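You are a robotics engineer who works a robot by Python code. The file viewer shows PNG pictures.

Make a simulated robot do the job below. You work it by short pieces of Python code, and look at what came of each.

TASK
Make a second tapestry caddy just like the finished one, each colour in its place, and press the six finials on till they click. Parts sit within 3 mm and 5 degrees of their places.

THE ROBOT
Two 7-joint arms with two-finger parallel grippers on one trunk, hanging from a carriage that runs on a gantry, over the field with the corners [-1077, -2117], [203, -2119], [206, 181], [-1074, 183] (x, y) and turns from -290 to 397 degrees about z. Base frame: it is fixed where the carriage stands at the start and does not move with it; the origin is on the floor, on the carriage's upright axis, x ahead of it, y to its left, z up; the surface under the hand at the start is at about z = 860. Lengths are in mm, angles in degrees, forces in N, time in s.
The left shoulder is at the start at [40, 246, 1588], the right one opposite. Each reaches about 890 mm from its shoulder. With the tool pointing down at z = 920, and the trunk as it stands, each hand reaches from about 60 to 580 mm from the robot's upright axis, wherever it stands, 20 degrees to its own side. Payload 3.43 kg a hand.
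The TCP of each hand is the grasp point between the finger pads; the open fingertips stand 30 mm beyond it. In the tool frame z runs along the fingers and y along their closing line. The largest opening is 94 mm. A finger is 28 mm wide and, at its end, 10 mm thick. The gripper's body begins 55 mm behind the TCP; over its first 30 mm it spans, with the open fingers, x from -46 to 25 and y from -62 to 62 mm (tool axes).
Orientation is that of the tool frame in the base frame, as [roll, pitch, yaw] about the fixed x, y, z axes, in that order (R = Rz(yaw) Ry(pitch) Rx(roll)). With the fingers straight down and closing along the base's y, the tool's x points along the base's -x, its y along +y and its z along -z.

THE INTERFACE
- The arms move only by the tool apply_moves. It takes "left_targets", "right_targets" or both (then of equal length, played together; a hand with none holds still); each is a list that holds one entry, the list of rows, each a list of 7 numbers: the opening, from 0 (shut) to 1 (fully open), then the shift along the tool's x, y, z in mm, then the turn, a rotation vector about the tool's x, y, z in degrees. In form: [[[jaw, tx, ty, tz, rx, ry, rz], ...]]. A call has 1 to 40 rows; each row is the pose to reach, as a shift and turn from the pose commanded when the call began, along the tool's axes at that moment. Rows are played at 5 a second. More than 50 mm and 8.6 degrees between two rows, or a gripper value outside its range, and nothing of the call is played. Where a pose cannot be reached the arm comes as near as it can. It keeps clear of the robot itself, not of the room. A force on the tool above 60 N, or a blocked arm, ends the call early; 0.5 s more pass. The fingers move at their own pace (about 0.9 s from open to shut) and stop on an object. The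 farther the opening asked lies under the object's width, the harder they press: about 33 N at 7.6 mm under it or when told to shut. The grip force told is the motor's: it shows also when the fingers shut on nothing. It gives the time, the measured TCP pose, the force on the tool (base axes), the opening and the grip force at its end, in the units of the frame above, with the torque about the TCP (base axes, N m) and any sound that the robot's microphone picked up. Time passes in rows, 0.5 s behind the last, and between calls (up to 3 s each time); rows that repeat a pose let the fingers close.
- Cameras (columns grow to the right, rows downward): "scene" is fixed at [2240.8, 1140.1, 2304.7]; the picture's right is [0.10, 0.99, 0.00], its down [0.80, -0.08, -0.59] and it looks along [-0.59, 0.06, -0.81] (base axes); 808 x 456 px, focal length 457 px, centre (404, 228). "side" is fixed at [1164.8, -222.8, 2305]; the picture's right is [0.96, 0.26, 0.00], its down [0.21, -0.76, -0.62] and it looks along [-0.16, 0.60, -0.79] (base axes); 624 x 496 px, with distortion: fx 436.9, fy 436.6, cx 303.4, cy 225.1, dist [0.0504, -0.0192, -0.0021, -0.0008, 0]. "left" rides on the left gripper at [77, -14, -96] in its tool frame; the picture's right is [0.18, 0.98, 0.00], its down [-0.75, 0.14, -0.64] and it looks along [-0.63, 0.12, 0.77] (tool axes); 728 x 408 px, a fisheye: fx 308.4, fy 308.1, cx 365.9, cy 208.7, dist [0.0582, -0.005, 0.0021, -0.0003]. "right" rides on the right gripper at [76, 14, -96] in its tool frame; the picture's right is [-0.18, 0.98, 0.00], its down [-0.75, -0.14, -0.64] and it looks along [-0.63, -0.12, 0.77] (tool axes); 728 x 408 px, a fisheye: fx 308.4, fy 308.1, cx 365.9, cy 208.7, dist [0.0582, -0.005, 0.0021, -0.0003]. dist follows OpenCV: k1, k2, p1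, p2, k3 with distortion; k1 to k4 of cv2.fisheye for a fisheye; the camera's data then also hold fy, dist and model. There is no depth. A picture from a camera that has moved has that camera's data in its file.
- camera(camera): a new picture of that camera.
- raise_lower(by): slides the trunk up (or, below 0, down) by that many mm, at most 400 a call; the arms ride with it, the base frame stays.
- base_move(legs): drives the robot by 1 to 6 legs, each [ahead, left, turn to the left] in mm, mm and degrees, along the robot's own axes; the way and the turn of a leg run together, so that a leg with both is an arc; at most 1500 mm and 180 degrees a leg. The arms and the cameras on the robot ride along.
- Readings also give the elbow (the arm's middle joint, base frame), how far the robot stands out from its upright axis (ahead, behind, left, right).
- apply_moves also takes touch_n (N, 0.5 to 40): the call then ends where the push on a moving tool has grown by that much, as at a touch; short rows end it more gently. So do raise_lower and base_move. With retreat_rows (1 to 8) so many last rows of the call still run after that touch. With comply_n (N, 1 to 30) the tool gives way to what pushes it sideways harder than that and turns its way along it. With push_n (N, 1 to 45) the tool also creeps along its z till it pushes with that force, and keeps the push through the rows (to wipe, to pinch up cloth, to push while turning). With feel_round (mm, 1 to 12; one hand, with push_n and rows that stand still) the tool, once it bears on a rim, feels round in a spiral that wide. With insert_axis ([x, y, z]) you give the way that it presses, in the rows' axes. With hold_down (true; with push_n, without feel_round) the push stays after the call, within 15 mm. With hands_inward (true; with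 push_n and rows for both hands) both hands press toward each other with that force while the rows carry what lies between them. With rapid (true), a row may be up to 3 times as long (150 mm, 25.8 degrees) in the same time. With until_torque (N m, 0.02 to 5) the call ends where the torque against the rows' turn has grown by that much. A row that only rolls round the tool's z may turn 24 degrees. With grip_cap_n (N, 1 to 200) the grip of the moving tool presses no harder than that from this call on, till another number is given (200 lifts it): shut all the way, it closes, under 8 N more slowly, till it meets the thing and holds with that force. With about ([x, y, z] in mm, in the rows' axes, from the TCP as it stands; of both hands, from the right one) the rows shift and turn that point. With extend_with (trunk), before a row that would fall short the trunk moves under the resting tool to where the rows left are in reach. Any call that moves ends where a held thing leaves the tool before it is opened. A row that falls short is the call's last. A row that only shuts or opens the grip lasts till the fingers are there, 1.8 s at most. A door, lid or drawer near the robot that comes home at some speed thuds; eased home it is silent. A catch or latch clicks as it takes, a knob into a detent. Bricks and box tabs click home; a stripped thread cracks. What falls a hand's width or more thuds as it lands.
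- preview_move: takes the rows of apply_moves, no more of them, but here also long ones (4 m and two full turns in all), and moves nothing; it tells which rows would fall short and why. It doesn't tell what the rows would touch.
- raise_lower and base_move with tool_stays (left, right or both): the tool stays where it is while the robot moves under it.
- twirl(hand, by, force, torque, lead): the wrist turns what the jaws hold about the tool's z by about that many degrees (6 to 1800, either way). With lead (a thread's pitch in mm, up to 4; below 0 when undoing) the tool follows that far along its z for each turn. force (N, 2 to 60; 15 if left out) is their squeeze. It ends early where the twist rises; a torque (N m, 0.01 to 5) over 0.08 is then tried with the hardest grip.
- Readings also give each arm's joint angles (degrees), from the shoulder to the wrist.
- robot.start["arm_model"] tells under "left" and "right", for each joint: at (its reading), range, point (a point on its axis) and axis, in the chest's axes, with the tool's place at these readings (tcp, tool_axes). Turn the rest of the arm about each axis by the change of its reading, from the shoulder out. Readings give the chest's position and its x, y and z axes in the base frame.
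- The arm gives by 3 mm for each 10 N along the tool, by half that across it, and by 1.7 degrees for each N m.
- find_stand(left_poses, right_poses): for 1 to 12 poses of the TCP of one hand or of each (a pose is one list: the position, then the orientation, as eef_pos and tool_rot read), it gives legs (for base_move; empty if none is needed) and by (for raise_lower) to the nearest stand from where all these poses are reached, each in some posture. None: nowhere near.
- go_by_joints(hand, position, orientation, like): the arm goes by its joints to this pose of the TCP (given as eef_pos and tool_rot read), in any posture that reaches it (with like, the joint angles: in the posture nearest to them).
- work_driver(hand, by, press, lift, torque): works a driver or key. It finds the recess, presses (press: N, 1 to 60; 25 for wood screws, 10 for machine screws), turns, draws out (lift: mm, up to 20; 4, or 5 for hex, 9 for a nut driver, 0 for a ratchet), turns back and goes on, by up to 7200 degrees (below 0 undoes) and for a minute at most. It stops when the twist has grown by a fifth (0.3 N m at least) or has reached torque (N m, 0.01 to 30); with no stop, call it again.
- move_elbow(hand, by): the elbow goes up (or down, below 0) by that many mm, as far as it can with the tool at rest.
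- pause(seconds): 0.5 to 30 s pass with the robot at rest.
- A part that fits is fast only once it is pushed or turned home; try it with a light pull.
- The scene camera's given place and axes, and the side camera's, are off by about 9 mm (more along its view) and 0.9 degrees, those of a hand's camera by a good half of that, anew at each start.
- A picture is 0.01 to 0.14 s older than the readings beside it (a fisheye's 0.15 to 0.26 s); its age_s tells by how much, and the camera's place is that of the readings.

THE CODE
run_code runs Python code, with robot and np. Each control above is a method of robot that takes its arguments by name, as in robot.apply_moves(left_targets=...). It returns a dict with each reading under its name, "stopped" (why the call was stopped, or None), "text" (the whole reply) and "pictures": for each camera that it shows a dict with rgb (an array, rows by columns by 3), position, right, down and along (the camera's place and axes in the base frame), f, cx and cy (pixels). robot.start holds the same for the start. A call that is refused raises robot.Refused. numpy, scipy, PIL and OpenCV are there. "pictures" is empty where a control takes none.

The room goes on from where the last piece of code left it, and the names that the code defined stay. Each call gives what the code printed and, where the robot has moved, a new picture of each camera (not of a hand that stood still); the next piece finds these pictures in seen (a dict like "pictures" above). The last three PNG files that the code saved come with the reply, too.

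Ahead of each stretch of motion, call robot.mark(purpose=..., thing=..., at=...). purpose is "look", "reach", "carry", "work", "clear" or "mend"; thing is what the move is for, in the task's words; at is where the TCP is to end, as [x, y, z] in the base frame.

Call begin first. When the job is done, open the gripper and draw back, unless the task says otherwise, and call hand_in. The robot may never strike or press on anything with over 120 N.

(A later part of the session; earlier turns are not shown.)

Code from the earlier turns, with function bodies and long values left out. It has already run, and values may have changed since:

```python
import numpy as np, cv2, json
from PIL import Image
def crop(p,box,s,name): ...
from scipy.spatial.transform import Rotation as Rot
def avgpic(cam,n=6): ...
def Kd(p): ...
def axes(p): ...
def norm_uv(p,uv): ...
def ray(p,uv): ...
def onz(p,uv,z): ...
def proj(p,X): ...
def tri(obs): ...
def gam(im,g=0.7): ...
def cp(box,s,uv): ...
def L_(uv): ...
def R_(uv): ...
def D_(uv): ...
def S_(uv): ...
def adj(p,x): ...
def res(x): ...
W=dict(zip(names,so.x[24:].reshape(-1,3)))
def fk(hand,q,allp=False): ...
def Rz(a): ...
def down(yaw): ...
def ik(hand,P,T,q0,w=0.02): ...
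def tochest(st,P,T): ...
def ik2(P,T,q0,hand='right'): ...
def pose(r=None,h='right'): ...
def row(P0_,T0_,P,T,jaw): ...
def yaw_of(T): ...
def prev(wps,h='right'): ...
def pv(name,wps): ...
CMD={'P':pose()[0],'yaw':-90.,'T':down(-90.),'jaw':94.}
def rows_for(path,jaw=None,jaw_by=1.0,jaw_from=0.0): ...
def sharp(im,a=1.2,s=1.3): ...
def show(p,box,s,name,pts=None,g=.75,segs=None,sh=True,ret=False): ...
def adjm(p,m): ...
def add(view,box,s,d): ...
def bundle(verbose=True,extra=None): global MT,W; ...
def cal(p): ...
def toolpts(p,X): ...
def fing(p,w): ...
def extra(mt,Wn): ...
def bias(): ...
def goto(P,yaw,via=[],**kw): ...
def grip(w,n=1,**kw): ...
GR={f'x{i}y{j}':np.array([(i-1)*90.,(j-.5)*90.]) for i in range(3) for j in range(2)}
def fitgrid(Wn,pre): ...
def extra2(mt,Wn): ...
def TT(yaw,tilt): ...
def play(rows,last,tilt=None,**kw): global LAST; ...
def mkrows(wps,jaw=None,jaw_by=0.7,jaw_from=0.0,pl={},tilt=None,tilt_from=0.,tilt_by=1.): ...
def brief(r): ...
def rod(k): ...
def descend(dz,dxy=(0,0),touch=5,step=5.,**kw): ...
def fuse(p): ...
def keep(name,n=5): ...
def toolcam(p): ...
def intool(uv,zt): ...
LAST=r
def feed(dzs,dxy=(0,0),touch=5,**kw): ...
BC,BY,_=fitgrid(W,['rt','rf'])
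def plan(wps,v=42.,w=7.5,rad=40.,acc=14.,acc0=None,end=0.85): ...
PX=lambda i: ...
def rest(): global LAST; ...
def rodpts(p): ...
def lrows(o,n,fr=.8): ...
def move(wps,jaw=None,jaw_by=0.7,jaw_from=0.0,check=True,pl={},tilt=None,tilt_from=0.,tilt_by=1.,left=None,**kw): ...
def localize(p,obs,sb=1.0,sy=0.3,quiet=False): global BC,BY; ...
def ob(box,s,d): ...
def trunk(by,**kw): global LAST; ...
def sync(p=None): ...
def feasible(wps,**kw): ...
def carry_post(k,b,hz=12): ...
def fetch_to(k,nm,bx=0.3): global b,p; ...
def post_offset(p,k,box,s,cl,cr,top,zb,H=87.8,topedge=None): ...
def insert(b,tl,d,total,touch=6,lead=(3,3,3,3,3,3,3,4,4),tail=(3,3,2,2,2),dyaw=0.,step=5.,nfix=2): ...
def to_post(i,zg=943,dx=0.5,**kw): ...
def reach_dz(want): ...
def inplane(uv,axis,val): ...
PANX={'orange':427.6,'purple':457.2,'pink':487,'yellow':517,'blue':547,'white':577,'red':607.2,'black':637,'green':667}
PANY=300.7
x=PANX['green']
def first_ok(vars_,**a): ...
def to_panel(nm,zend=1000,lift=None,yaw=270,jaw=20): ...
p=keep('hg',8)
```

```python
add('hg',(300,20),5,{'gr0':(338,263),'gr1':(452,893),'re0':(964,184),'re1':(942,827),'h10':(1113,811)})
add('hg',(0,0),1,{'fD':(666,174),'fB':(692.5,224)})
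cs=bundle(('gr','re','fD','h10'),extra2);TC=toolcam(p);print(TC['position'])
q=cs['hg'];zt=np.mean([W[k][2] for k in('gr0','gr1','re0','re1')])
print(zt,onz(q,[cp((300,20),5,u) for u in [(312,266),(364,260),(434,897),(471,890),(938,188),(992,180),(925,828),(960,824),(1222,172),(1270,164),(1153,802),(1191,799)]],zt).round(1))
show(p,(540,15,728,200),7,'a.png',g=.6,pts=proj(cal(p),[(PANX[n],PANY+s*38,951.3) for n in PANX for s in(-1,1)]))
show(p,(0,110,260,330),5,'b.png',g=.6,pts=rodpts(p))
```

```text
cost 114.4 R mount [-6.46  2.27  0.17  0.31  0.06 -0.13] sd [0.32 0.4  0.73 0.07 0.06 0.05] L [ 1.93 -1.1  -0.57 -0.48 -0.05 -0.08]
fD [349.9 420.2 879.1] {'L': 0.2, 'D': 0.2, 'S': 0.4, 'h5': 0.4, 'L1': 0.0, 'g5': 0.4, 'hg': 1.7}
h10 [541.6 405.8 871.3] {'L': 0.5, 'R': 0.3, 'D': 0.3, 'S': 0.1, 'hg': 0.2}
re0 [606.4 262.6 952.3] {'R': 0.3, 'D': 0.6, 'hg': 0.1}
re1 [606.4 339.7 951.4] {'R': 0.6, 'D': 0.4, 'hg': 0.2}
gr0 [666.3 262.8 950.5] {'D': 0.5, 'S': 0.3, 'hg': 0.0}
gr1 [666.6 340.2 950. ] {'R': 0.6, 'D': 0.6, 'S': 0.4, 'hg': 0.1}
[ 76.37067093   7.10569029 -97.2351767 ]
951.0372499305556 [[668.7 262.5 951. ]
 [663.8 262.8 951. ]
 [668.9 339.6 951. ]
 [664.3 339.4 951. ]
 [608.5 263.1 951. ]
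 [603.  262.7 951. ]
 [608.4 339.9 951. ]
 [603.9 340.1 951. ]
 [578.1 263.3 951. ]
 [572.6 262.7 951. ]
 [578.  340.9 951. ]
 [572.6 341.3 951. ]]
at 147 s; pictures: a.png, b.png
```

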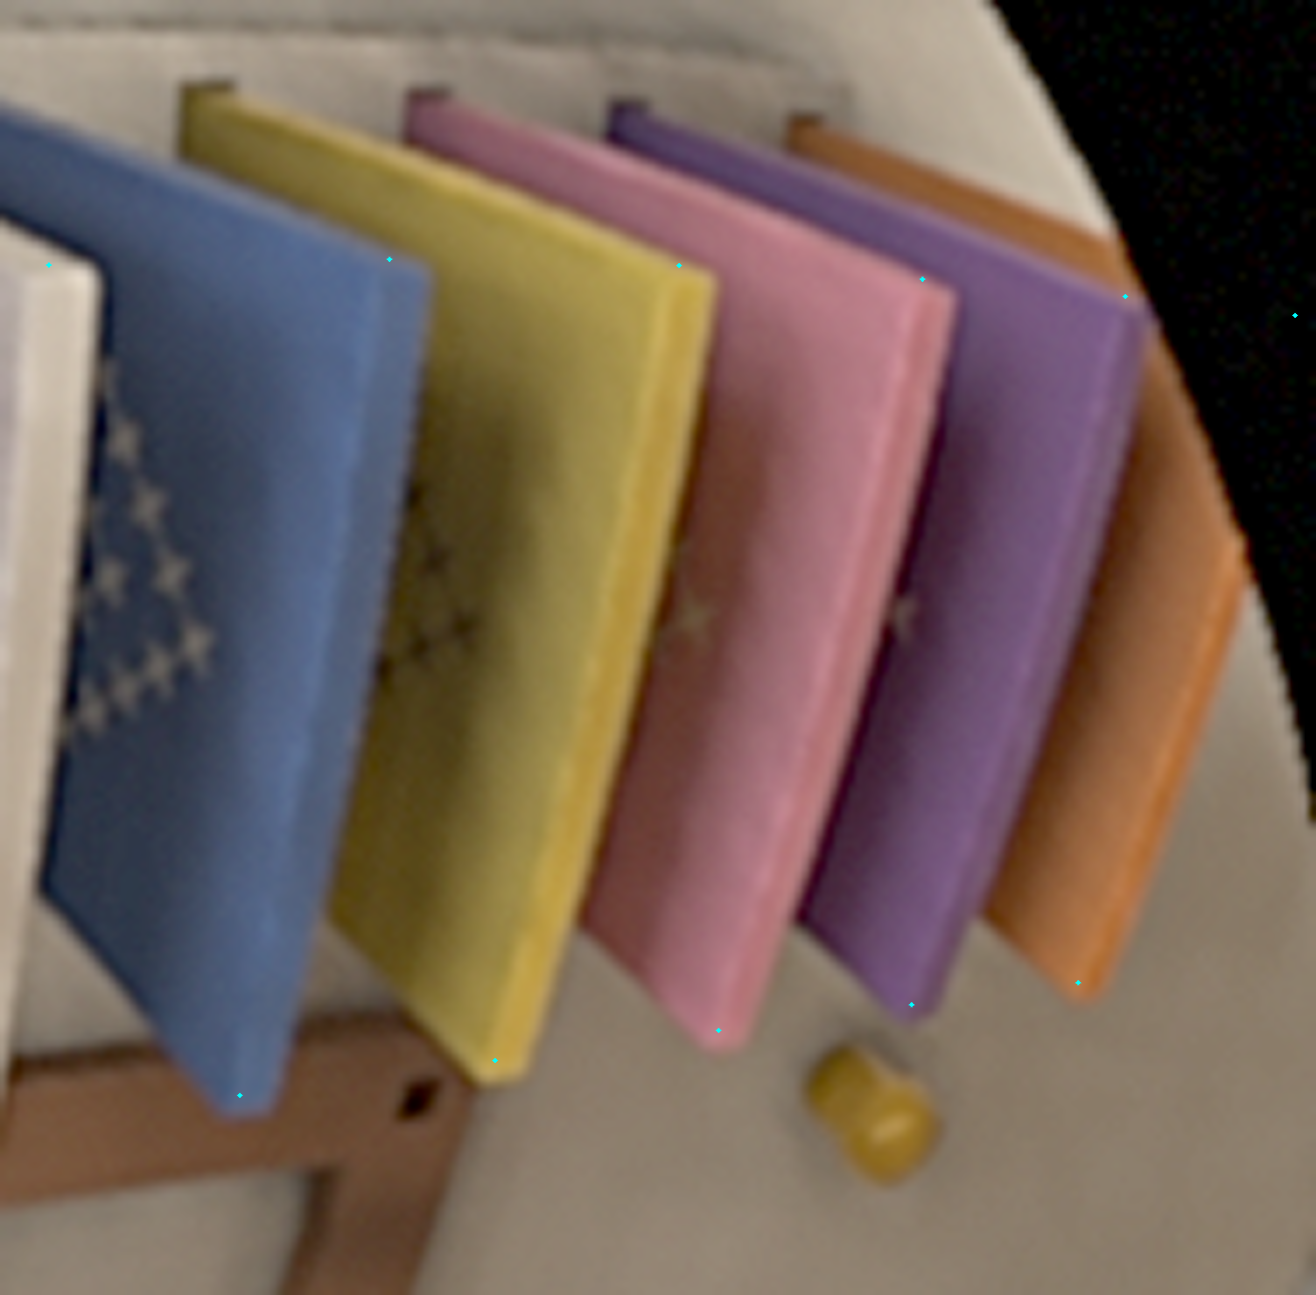

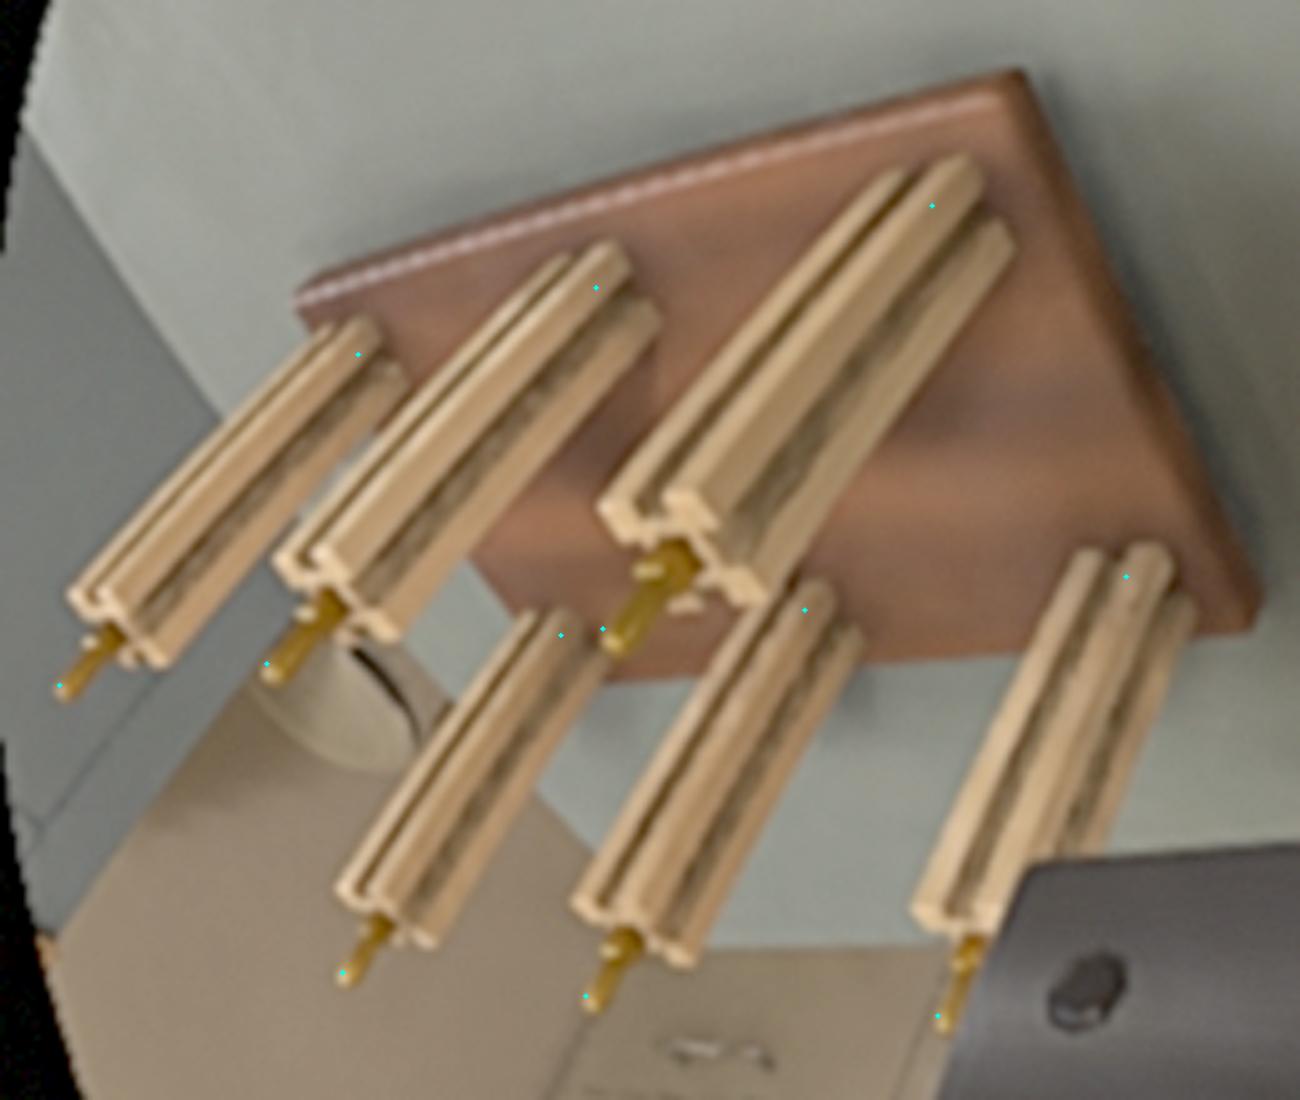

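```python
for n in PANX: PANX[n]-=0.9
PANX['white']=575.6;PANY=301.3
bb_=bias()
move([(666.4-bb_[0],PANY-bb_[1],975,270),(666.4-bb_[0],PANY-bb_[1],951.5-bb_[2],270)],pl=dict(v=12,acc=6,rad=10),touch_n=4)
if not LAST['stopped']:
    g0=keep('ggo',6);grip(0,3);g1=keep('gg',6)
    Image.fromarray(np.hstack([show(g0,(340,30,440,275),5,'',g=.6,ret=True),show(g1,(340,30,440,275),5,'',g=.6,ret=True)])).save('a.png')
```

```text
t=149.7; eef_pos=[665.5, 301.8, 951.3]; tool_rot=[180.0, 0.0, -89.9]; force=[-0.1, 0.5, 0.3]; ft_torque=[0.02, 0.04, -0.01]; grip_width=19.8; grip_force=0.0; joint angles=[-24.3, -7.5, 56.5, 98.8, -56.4, -70.7, -0.5]; chest position=[200.1, 175.0, 1565.3]
  meas-cmd [-0.3  0.3 -0.8]
t=150.8; eef_pos=[665.5, 301.8, 951.2]; tool_rot=[180.0, 0.0, -89.9]; force=[-0.1, 0.0, -0.9]; ft_torque=[0.0, 0.02, 0.01]; grip_width=9.0; grip_force=33.1; joint angles=[-24.3, -7.5, 56.5, 98.8, -56.4, -70.7, -0.5]; chest position=[200.1, 175.0, 1565.3]
  meas-cmd [-0.3  0.3 -0.9]
at 151 s; pictures: scene, right, side, a.png
```

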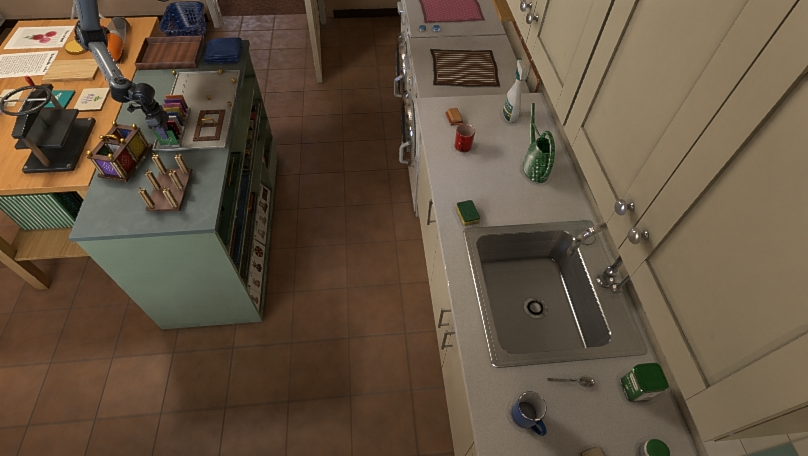

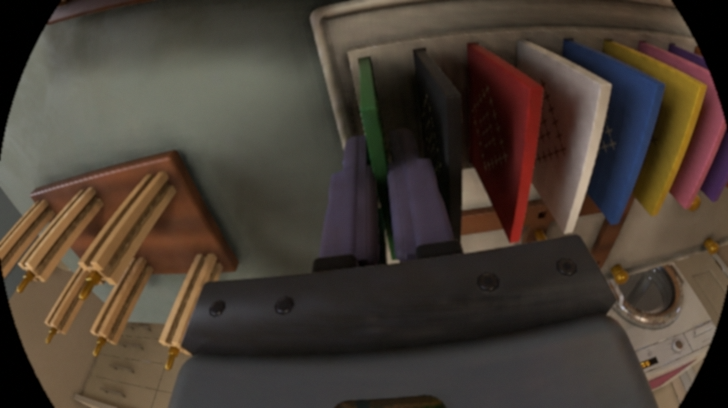

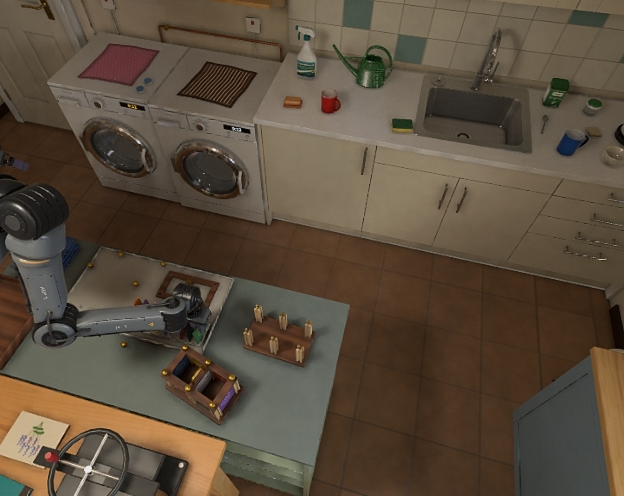

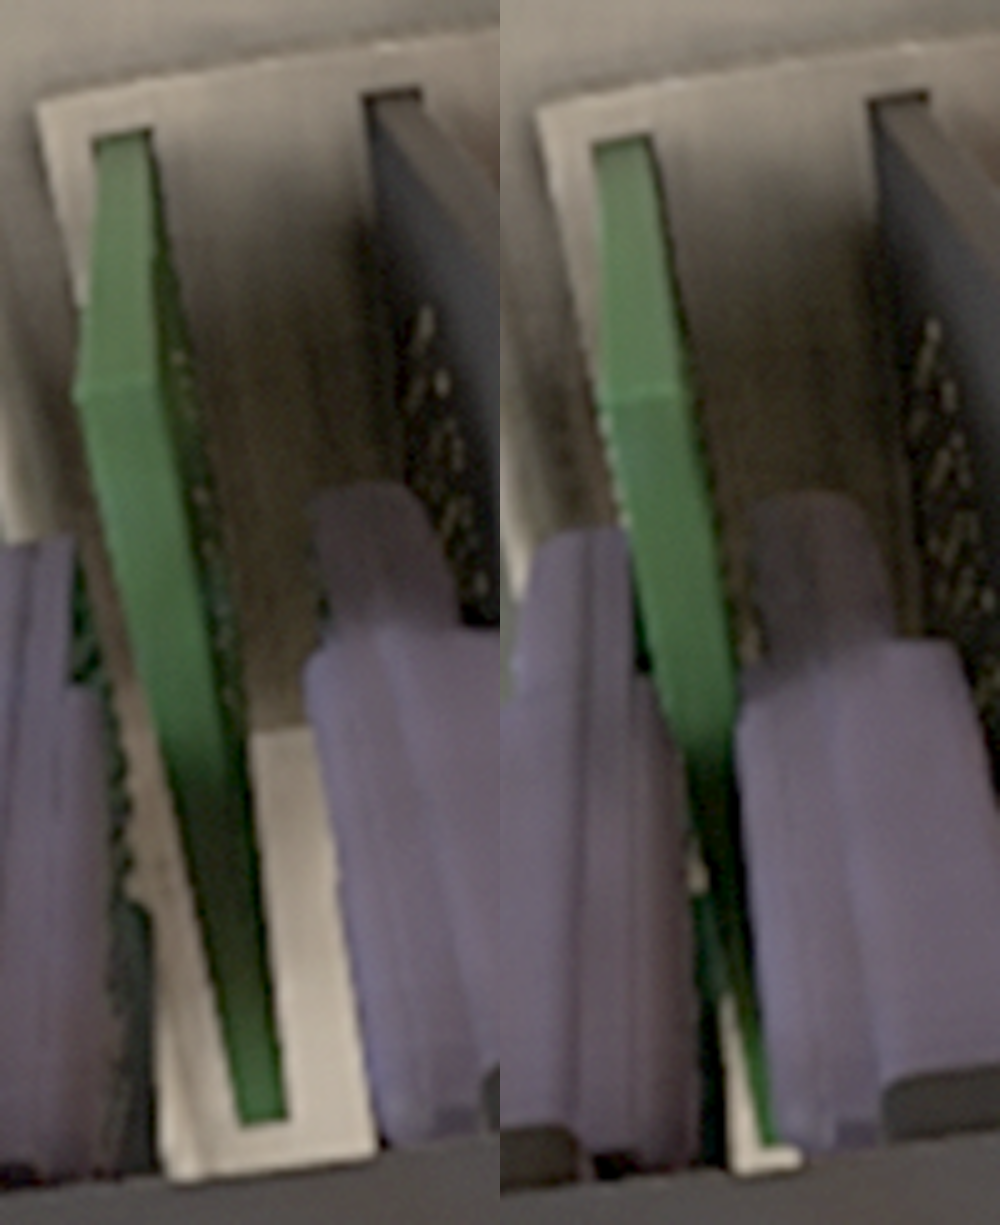

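```python
SLOT={'green':('x1y0','x2y0'),'red':('x1y1','x2y1'),'orange':('x0y0','x1y0'),'yellow':('x0y1','x1y1'),'blue':('x0y0','x0y1'),'white':('x1y0','x1y1'),'purple':('x2y0','x2y1')}
ZP=965.3
def carry_panel(nm,bz,bx=0.,hz=7.):
    a,c_=SLOT[nm];mid=(rod(a)+rod(c_))/2;side=a[3]==c_[3]
    c=CMD['P'].copy();y0=CMD['yaw'];yaw=(180 if side else 270)+BY;yaw=y0+(yaw-y0+180)%360-180
    tg=np.r_[mid,ZP+hz]-down(yaw)@[bx,0,bz];zc=986.5+bz+12
    robot.mark(purpose="carry",thing=nm+" panel into its grooves",at=[float(tg[0]),float(tg[1]),float(877.5+bz)])
    V=[]
    for yv in (330,380,430,480):
        for f in (.5,.25,.75):
            xm=c[0]*.55+tg[0]*.45
            w=[(c[0],c[1],951+bz+22,y0)]
            if c[0]<560: w.append((c[0]+70,.5*(c[1]+yv)+10,951+bz+24,y0+(yaw-y0)*f*.3))
            w+=[(max(xm,c[0]+90),yv,zc-8,y0+(yaw-y0)*f),(tg[0]-35,tg[1]*.85+yv*.15,zc+3,yaw),(tg[0],tg[1],zc+3,yaw),(tg[0],tg[1],tg[2],yaw)]
            V.append((w,dict(v=46,rad=[18]+[50]*(len(w)-4)+[17,11],acc=6,acc0=6)))
    wps,pl=first_ok(V);return move(wps,pl=pl)
carry_panel('green',88.);rest()
p=keep('pg',8)
show(p,(335,15,425,275),5,'a.png',g=.6,pts=rodpts(p))
show(p,(300,0,620,240),5,'b.png',g=.6,pts=rodpts(p))
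```

```text
variant 0 [[666.0, 302.0, 1061.0, -90.0], [804.0, 330.0, 1078.0, -136.0], [937.0, 308.0, 1090.0, -183.0], [972.0, 304.0, 1090.0, -183.0], [972.0, 304.0, 1060.0, -183.0]]
t=157.3; eef_pos=[971.9, 303.5, 1059.4]; tool_rot=[-180.0, -0.1, 177.3]; force=[0.2, -0.1, 0.0]; ft_torque=[0.03, 0.0, -0.03]; grip_width=9.0; grip_force=33.3; joint angles=[-34.3, 62.1, 29.6, 49.5, -69.2, -12.1, 125.1]; chest position=[199.3, 177.0, 1565.7]
  meas-cmd [-0.5 -0.4 -0.9]
at 158 s; pictures: scene, right, side, a.png, b.png
```

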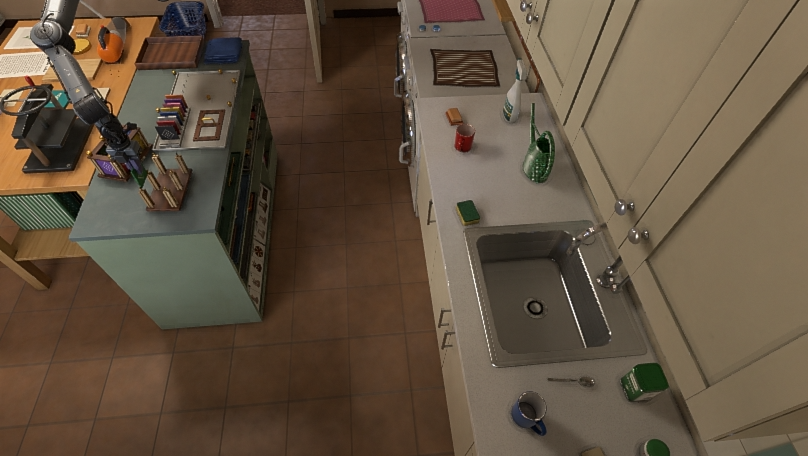

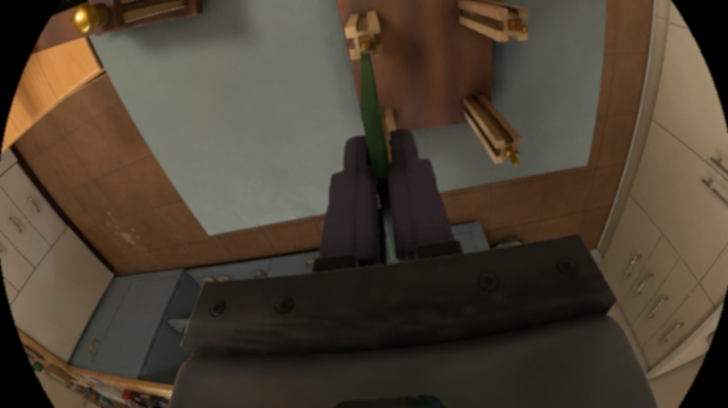

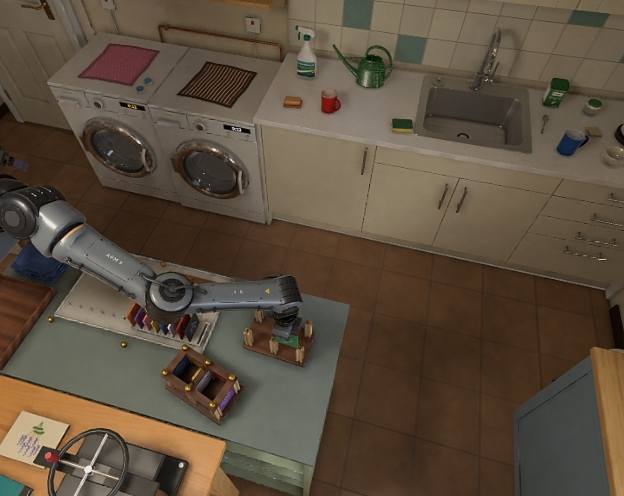

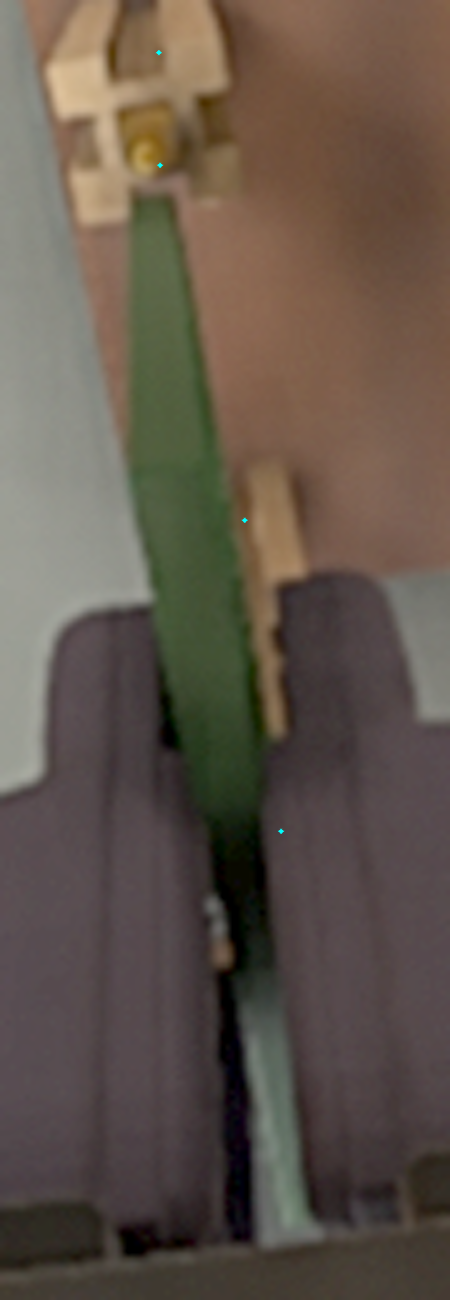

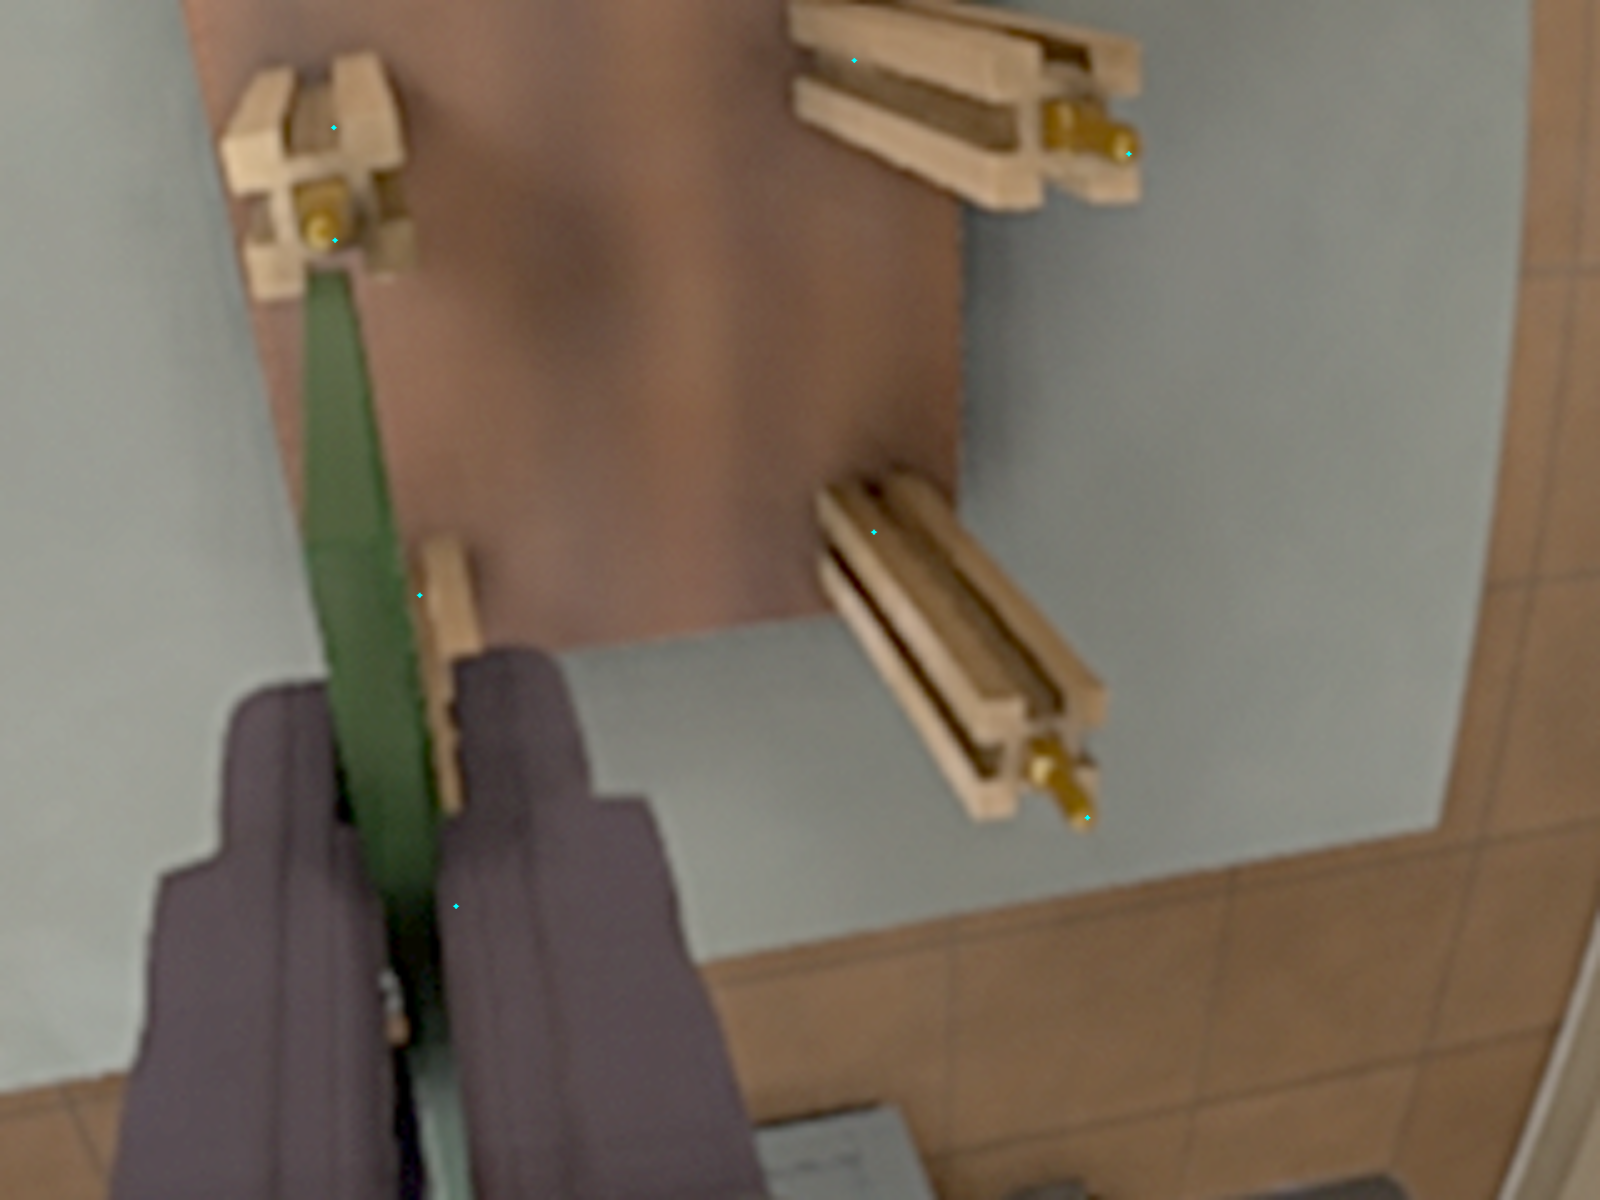

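```python
q=localize(p,ob((300,0),5,{'tx1y0':(321,227),'tx1y1':(1123,142),'tx2y1':(1082,811)}),sb=2)
def outline():
    g=3.4;o=[]
    for k in range(4):
        Rk=Rz(90*k)[:2,:2]
        o+=[Rk@v for v in ([10,-10],[10,-g],[6,-g],[6,g],[10,g])]
    return np.array(o+[o[0]])
def postsegs(q,ks=None):
    Rm=Rz(BY)[:2,:2];return [proj(cal(q),np.c_[rod(k)+outline()@Rm.T,np.full(21,ZP)]) for k in (ks or GR)]
a=show(p,(338,20,392,70),16,'',g=.55,ret=True);b_=show(p,(338,20,392,70),16,'',g=.55,ret=True,segs=postsegs(q))
Image.fromarray(np.hstack([a,b_])).save('a.png')
a=show(p,(350,85,400,135),14,'',g=.4,ret=True);b_=show(p,(365,220,415,270),14,'',g=.5,ret=True)
Image.fromarray(np.hstack([a,b_])).save('b.png')
show(p,(470,0,540,175),7,'c.png',g=.55,segs=postsegs(q))
```

```text
pose fix [ 0.02  0.01 -0.11 -0.01 -0.    0.  ] base shift [-1.56 -0.89 -0.11] -> [928.1 350.2] -2.97 resid px [ 0.4  0.1 -0.2 -0.1 -0.1 -0.1]
at 158 s; pictures: a.png, b.png, c.png
```

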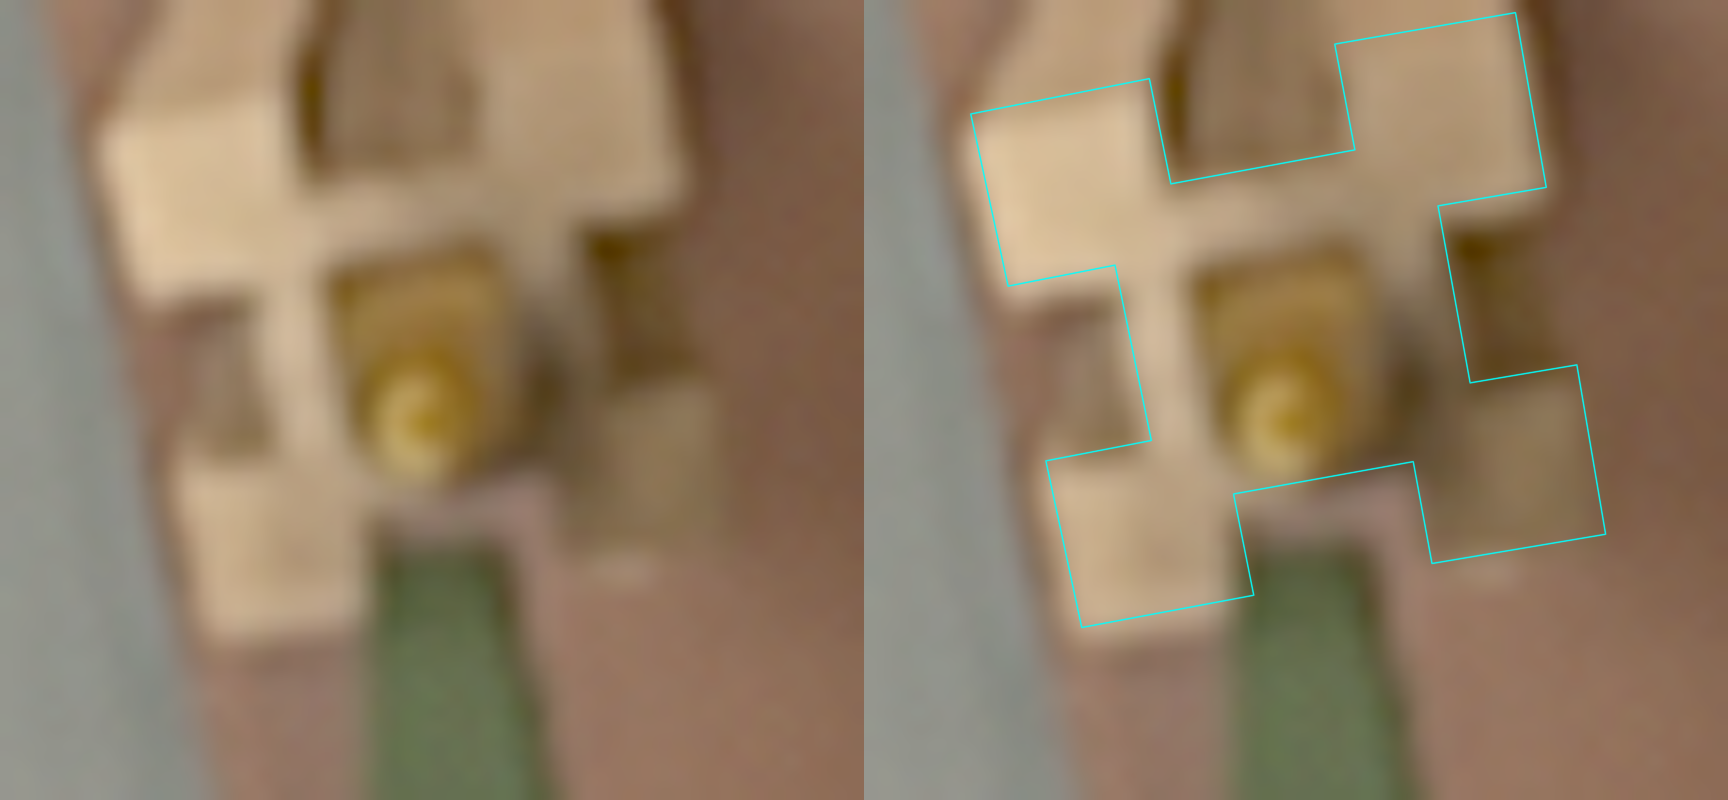

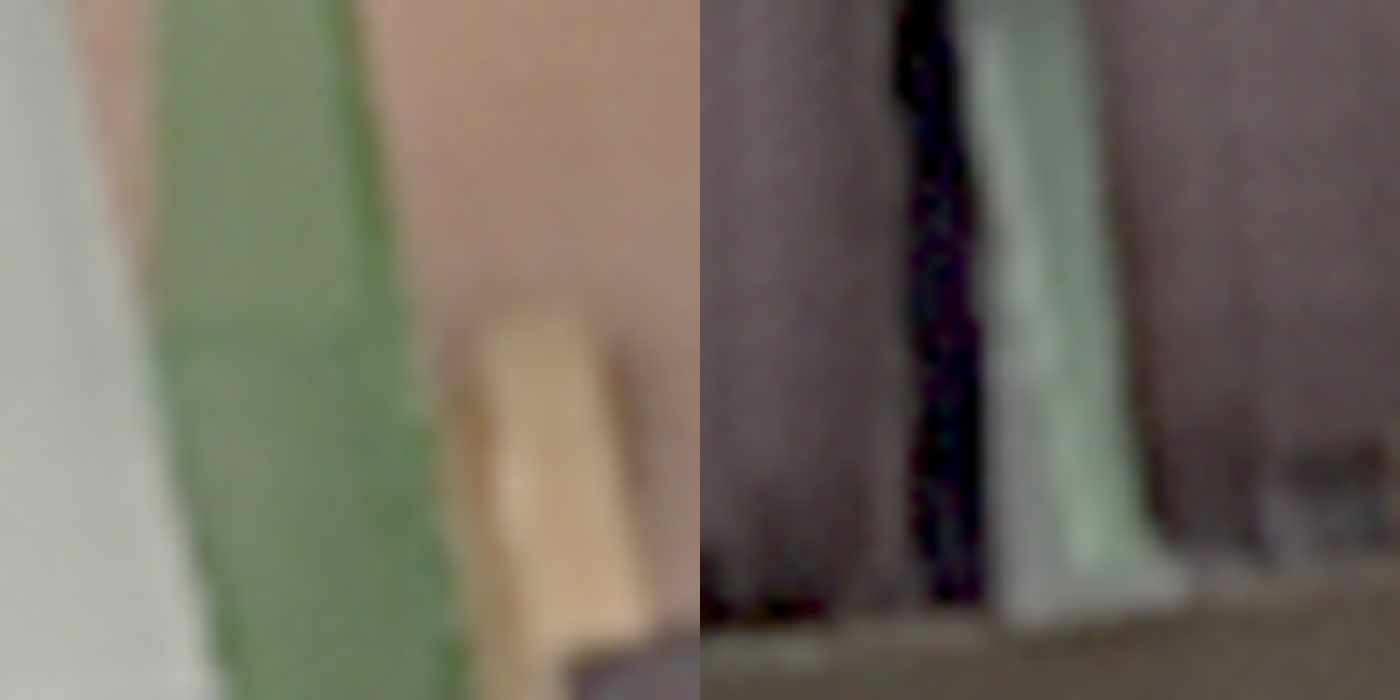

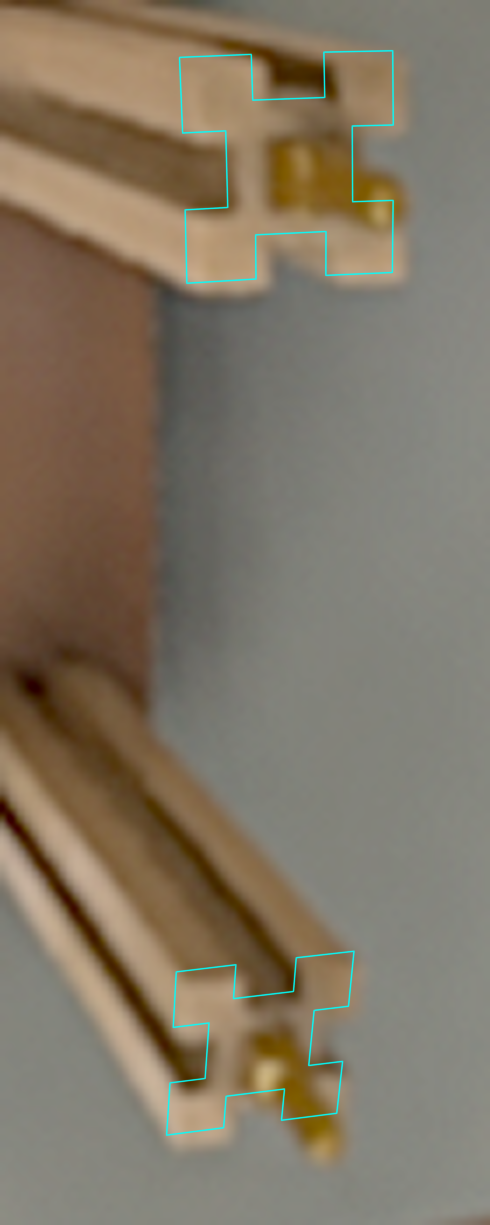

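```python
ZP=967.3
nb=[cp((338,20),16,u) for u in [(375,555),(503,538)]];nt=[cp((350,85),14,u) for u in [(160,345),(385,320)]];ft=[cp((365,220),14,(378,570))]
for z in (-3,-1,1): print(z,'near top',intool(nt,z).round(2).tolist(),'far top left',intool(ft,z).round(2).tolist())
for z in (86,88,90): print(z,'near bottom',intool(nb,z).round(2).tolist())
gv=[cp((338,20),16,u) for u in [(372,505),(548,473),(372,612),(565,560)]]
zt=q['P'][2]-ZP;print(zt,'groove',intool(gv,zt).round(2).tolist())
for k in SLOT['green']: print(k,(q['T'].T@(np.r_[rod(k),ZP]-q['P'])).round(2))
print('before grip',intool([cp((340,30),5,u) for u in [(78,390),(157,380),(240,1124),(286,1119)]],0).round(2).tolist())
```

```text
-3 near top [[39.46, -1.49, -3.0], [39.12, 3.7, -3.0]] far top left [[-35.76, -1.82, -3.0]]
-1 near top [[38.68, -1.67, -1.0], [38.33, 3.63, -1.0]] far top left [[-38.14, -2.01, -1.0]]
1 near top [[37.9, -1.85, 1.0], [37.54, 3.56, 1.0]] far top left [[-40.51, -2.2, 1.0]]
86 near bottom [[38.77, -2.86, 86.0], [38.53, 1.77, 86.0]]
88 near bottom [[38.36, -2.97, 88.0], [38.12, 1.72, 88.0]]
90 near bottom [[37.95, -3.08, 90.0], [37.71, 1.66, 90.0]]
91.60037842508518 groove [[39.53, -2.9, 91.6], [39.52, 3.69, 91.6], [35.49, -3.7, 91.6], [36.13, 3.72, 91.6]]
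x1y0 [45.57  0.38 91.71]
x2y0 [-4.443e+01  9.000e-02  9.150e+01]
before grip [[39.21, -3.52, 0.0], [38.93, 1.74, 0.0], [-34.65, -3.4, 0.0], [-34.79, 1.01, 0.0]]
at 158 s; pictures: none, as the robot has not moved
```

```python
b=np.array([-0.2,-0.8,88.5]);d=(q['T']@[0.75,1.05,0])[:2]
e=insert(b,[-0.9,0.1,0],d,14,lead=(0.5,0.7,1,1.3,1.5,1.5,1.5,2,2,2),tail=(),touch=3)
rest();brief(LAST);p=keep('pg2',8)
a=show(p,(338,20,402,80),14,'',g=.55,ret=True);b_=show(p,(338,20,402,80),14,'',g=.55,ret=True,segs=postsegs(p))
Image.fromarray(np.hstack([a,b_])).save('a.png')
print([ (dz,robot.preview_move(right_targets=[[row(CMD['P'],CMD['T'],CMD['P']-[0,0,dz],CMD['T'],0)]])['text'][:90]) for dz in (84,60,40)])
```

```text
t=160.2; eef_pos=[971.4, 304.9, 1045.8]; tool_rot=[179.2, -0.1, 177.2]; force=[0.3, 1.5, 0.6]; ft_torque=[0.0, 0.0, 0.01]; grip_width=9.0; grip_force=33.1; joint angles=[-31.8, 61.3, 27.2, 47.3, -67.3, -11.6, 123.2]; chest position=[199.2, 177.0, 1565.7]
  meas-cmd [-0.4  1.3 -0.5]
lower end now [971.5 305.3 957.3]
t=160.7; eef_pos=[971.4, 304.9, 1045.9]; tool_rot=[179.1, -0.1, 177.2]; force=[0.0, 0.0, -0.3]; ft_torque=[0.01, -0.02, -0.02]; grip_width=9.0; grip_force=33.4; joint angles=[-31.8, 61.3, 27.2, 47.3, -67.3, -11.6, 123.2]; chest position=[199.2, 177.0, 1565.7]
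[(84, 'every row is in reach'), (60, 'every row is in reach'), (40, 'every row is in reach')]
at 161 s; pictures: scene, right, side, a.png
```

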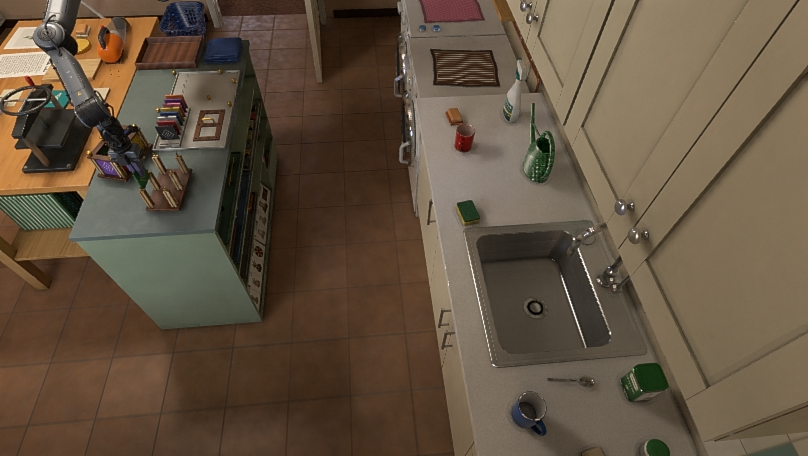

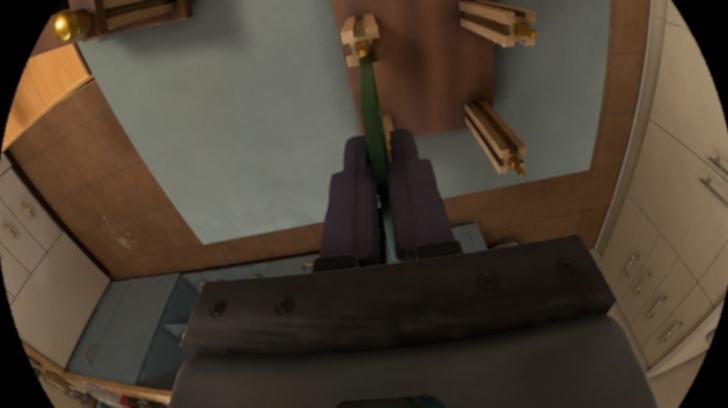

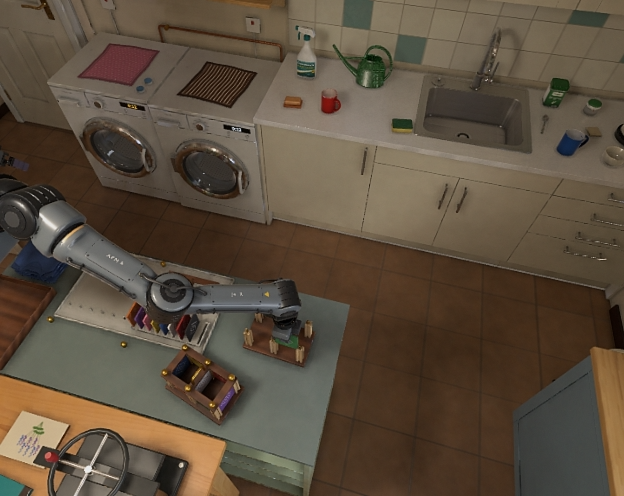

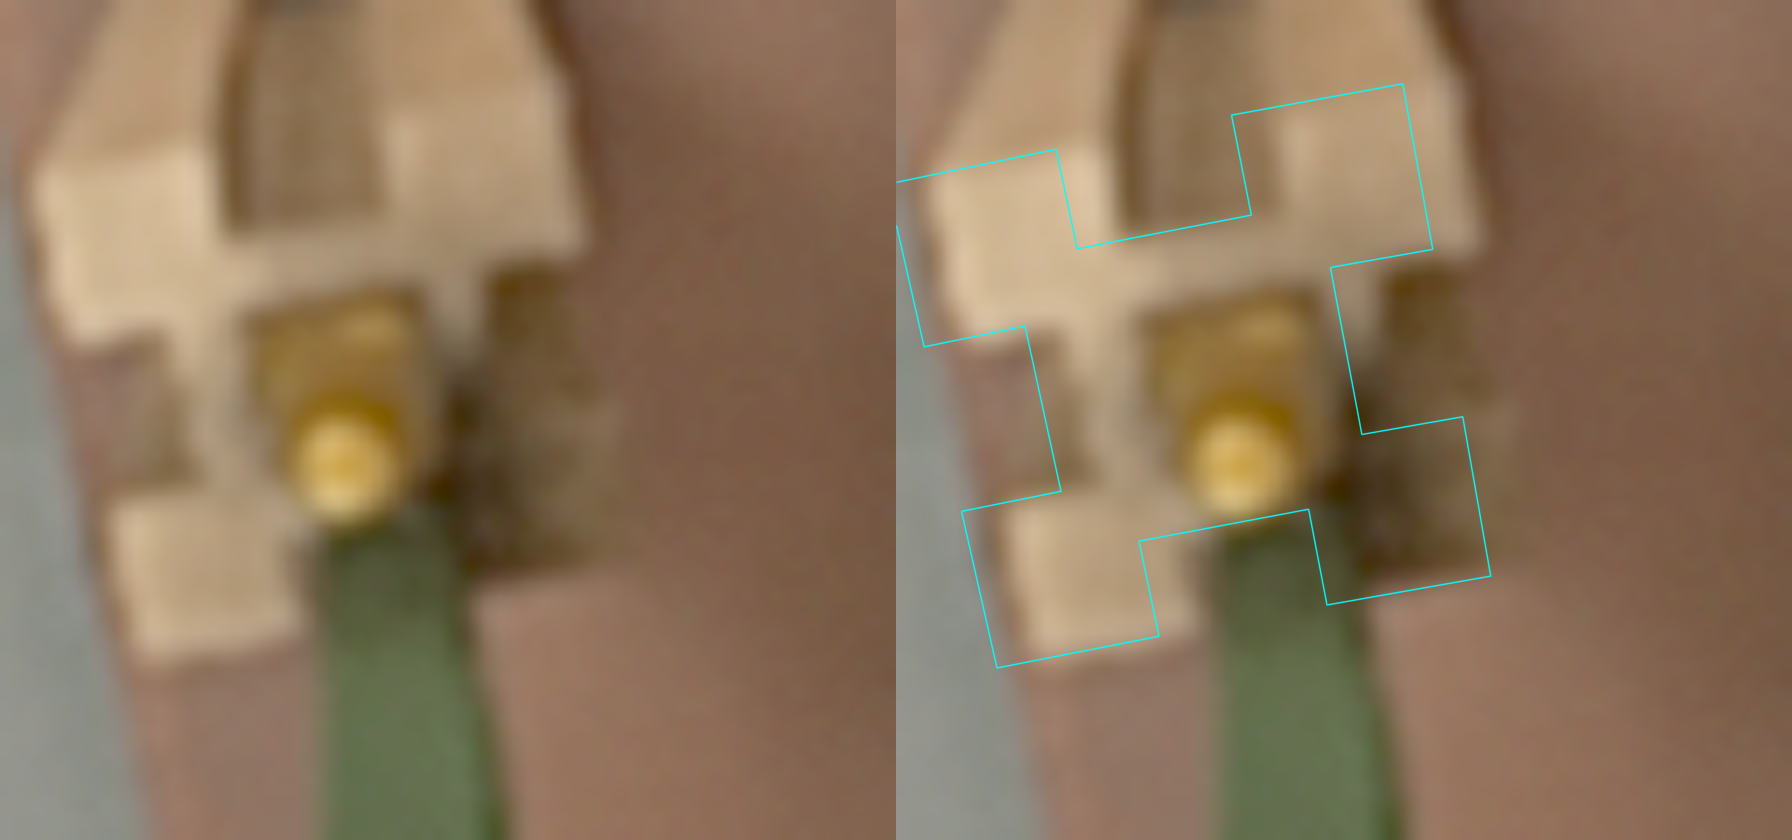

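```python
e=insert(b,CMD['tilt'],(0,0),e[2]-877.0+4,lead=(3,4),touch=6)
p=keep('pg3');show(p,(200,0,680,290),3,'a.png',g=.55,pts=rodpts(p))
```

```text
t=165.5; eef_pos=[971.2, 304.5, 966.0]; tool_rot=[179.1, -0.1, 177.2]; force=[-0.7, 0.2, 1.4]; ft_torque=[-0.03, -0.02, -0.04]; grip_width=9.0; grip_force=33.2; joint angles=[5.9, 56.2, 20.6, 3.8, -54.6, -24.2, 83.9]; chest position=[200.0, 176.3, 1564.2]
  >> stopped in row 21 (right hand): the force on the tool changed by as much as was asked; the commanded pose now lies on the row's line, as far along as the tool got ["stopped in row 21 (right hand): the force on the tool changed by as much as was asked; the commanded pose now lies on the row's line, as far along as the tool got"]
  (command reset to the measured place; was off by [-0.6  0.9  4. ] )
lower end now [971.3 305.1 877.5]
at 165 s; pictures: scene, right, side, a.png
```

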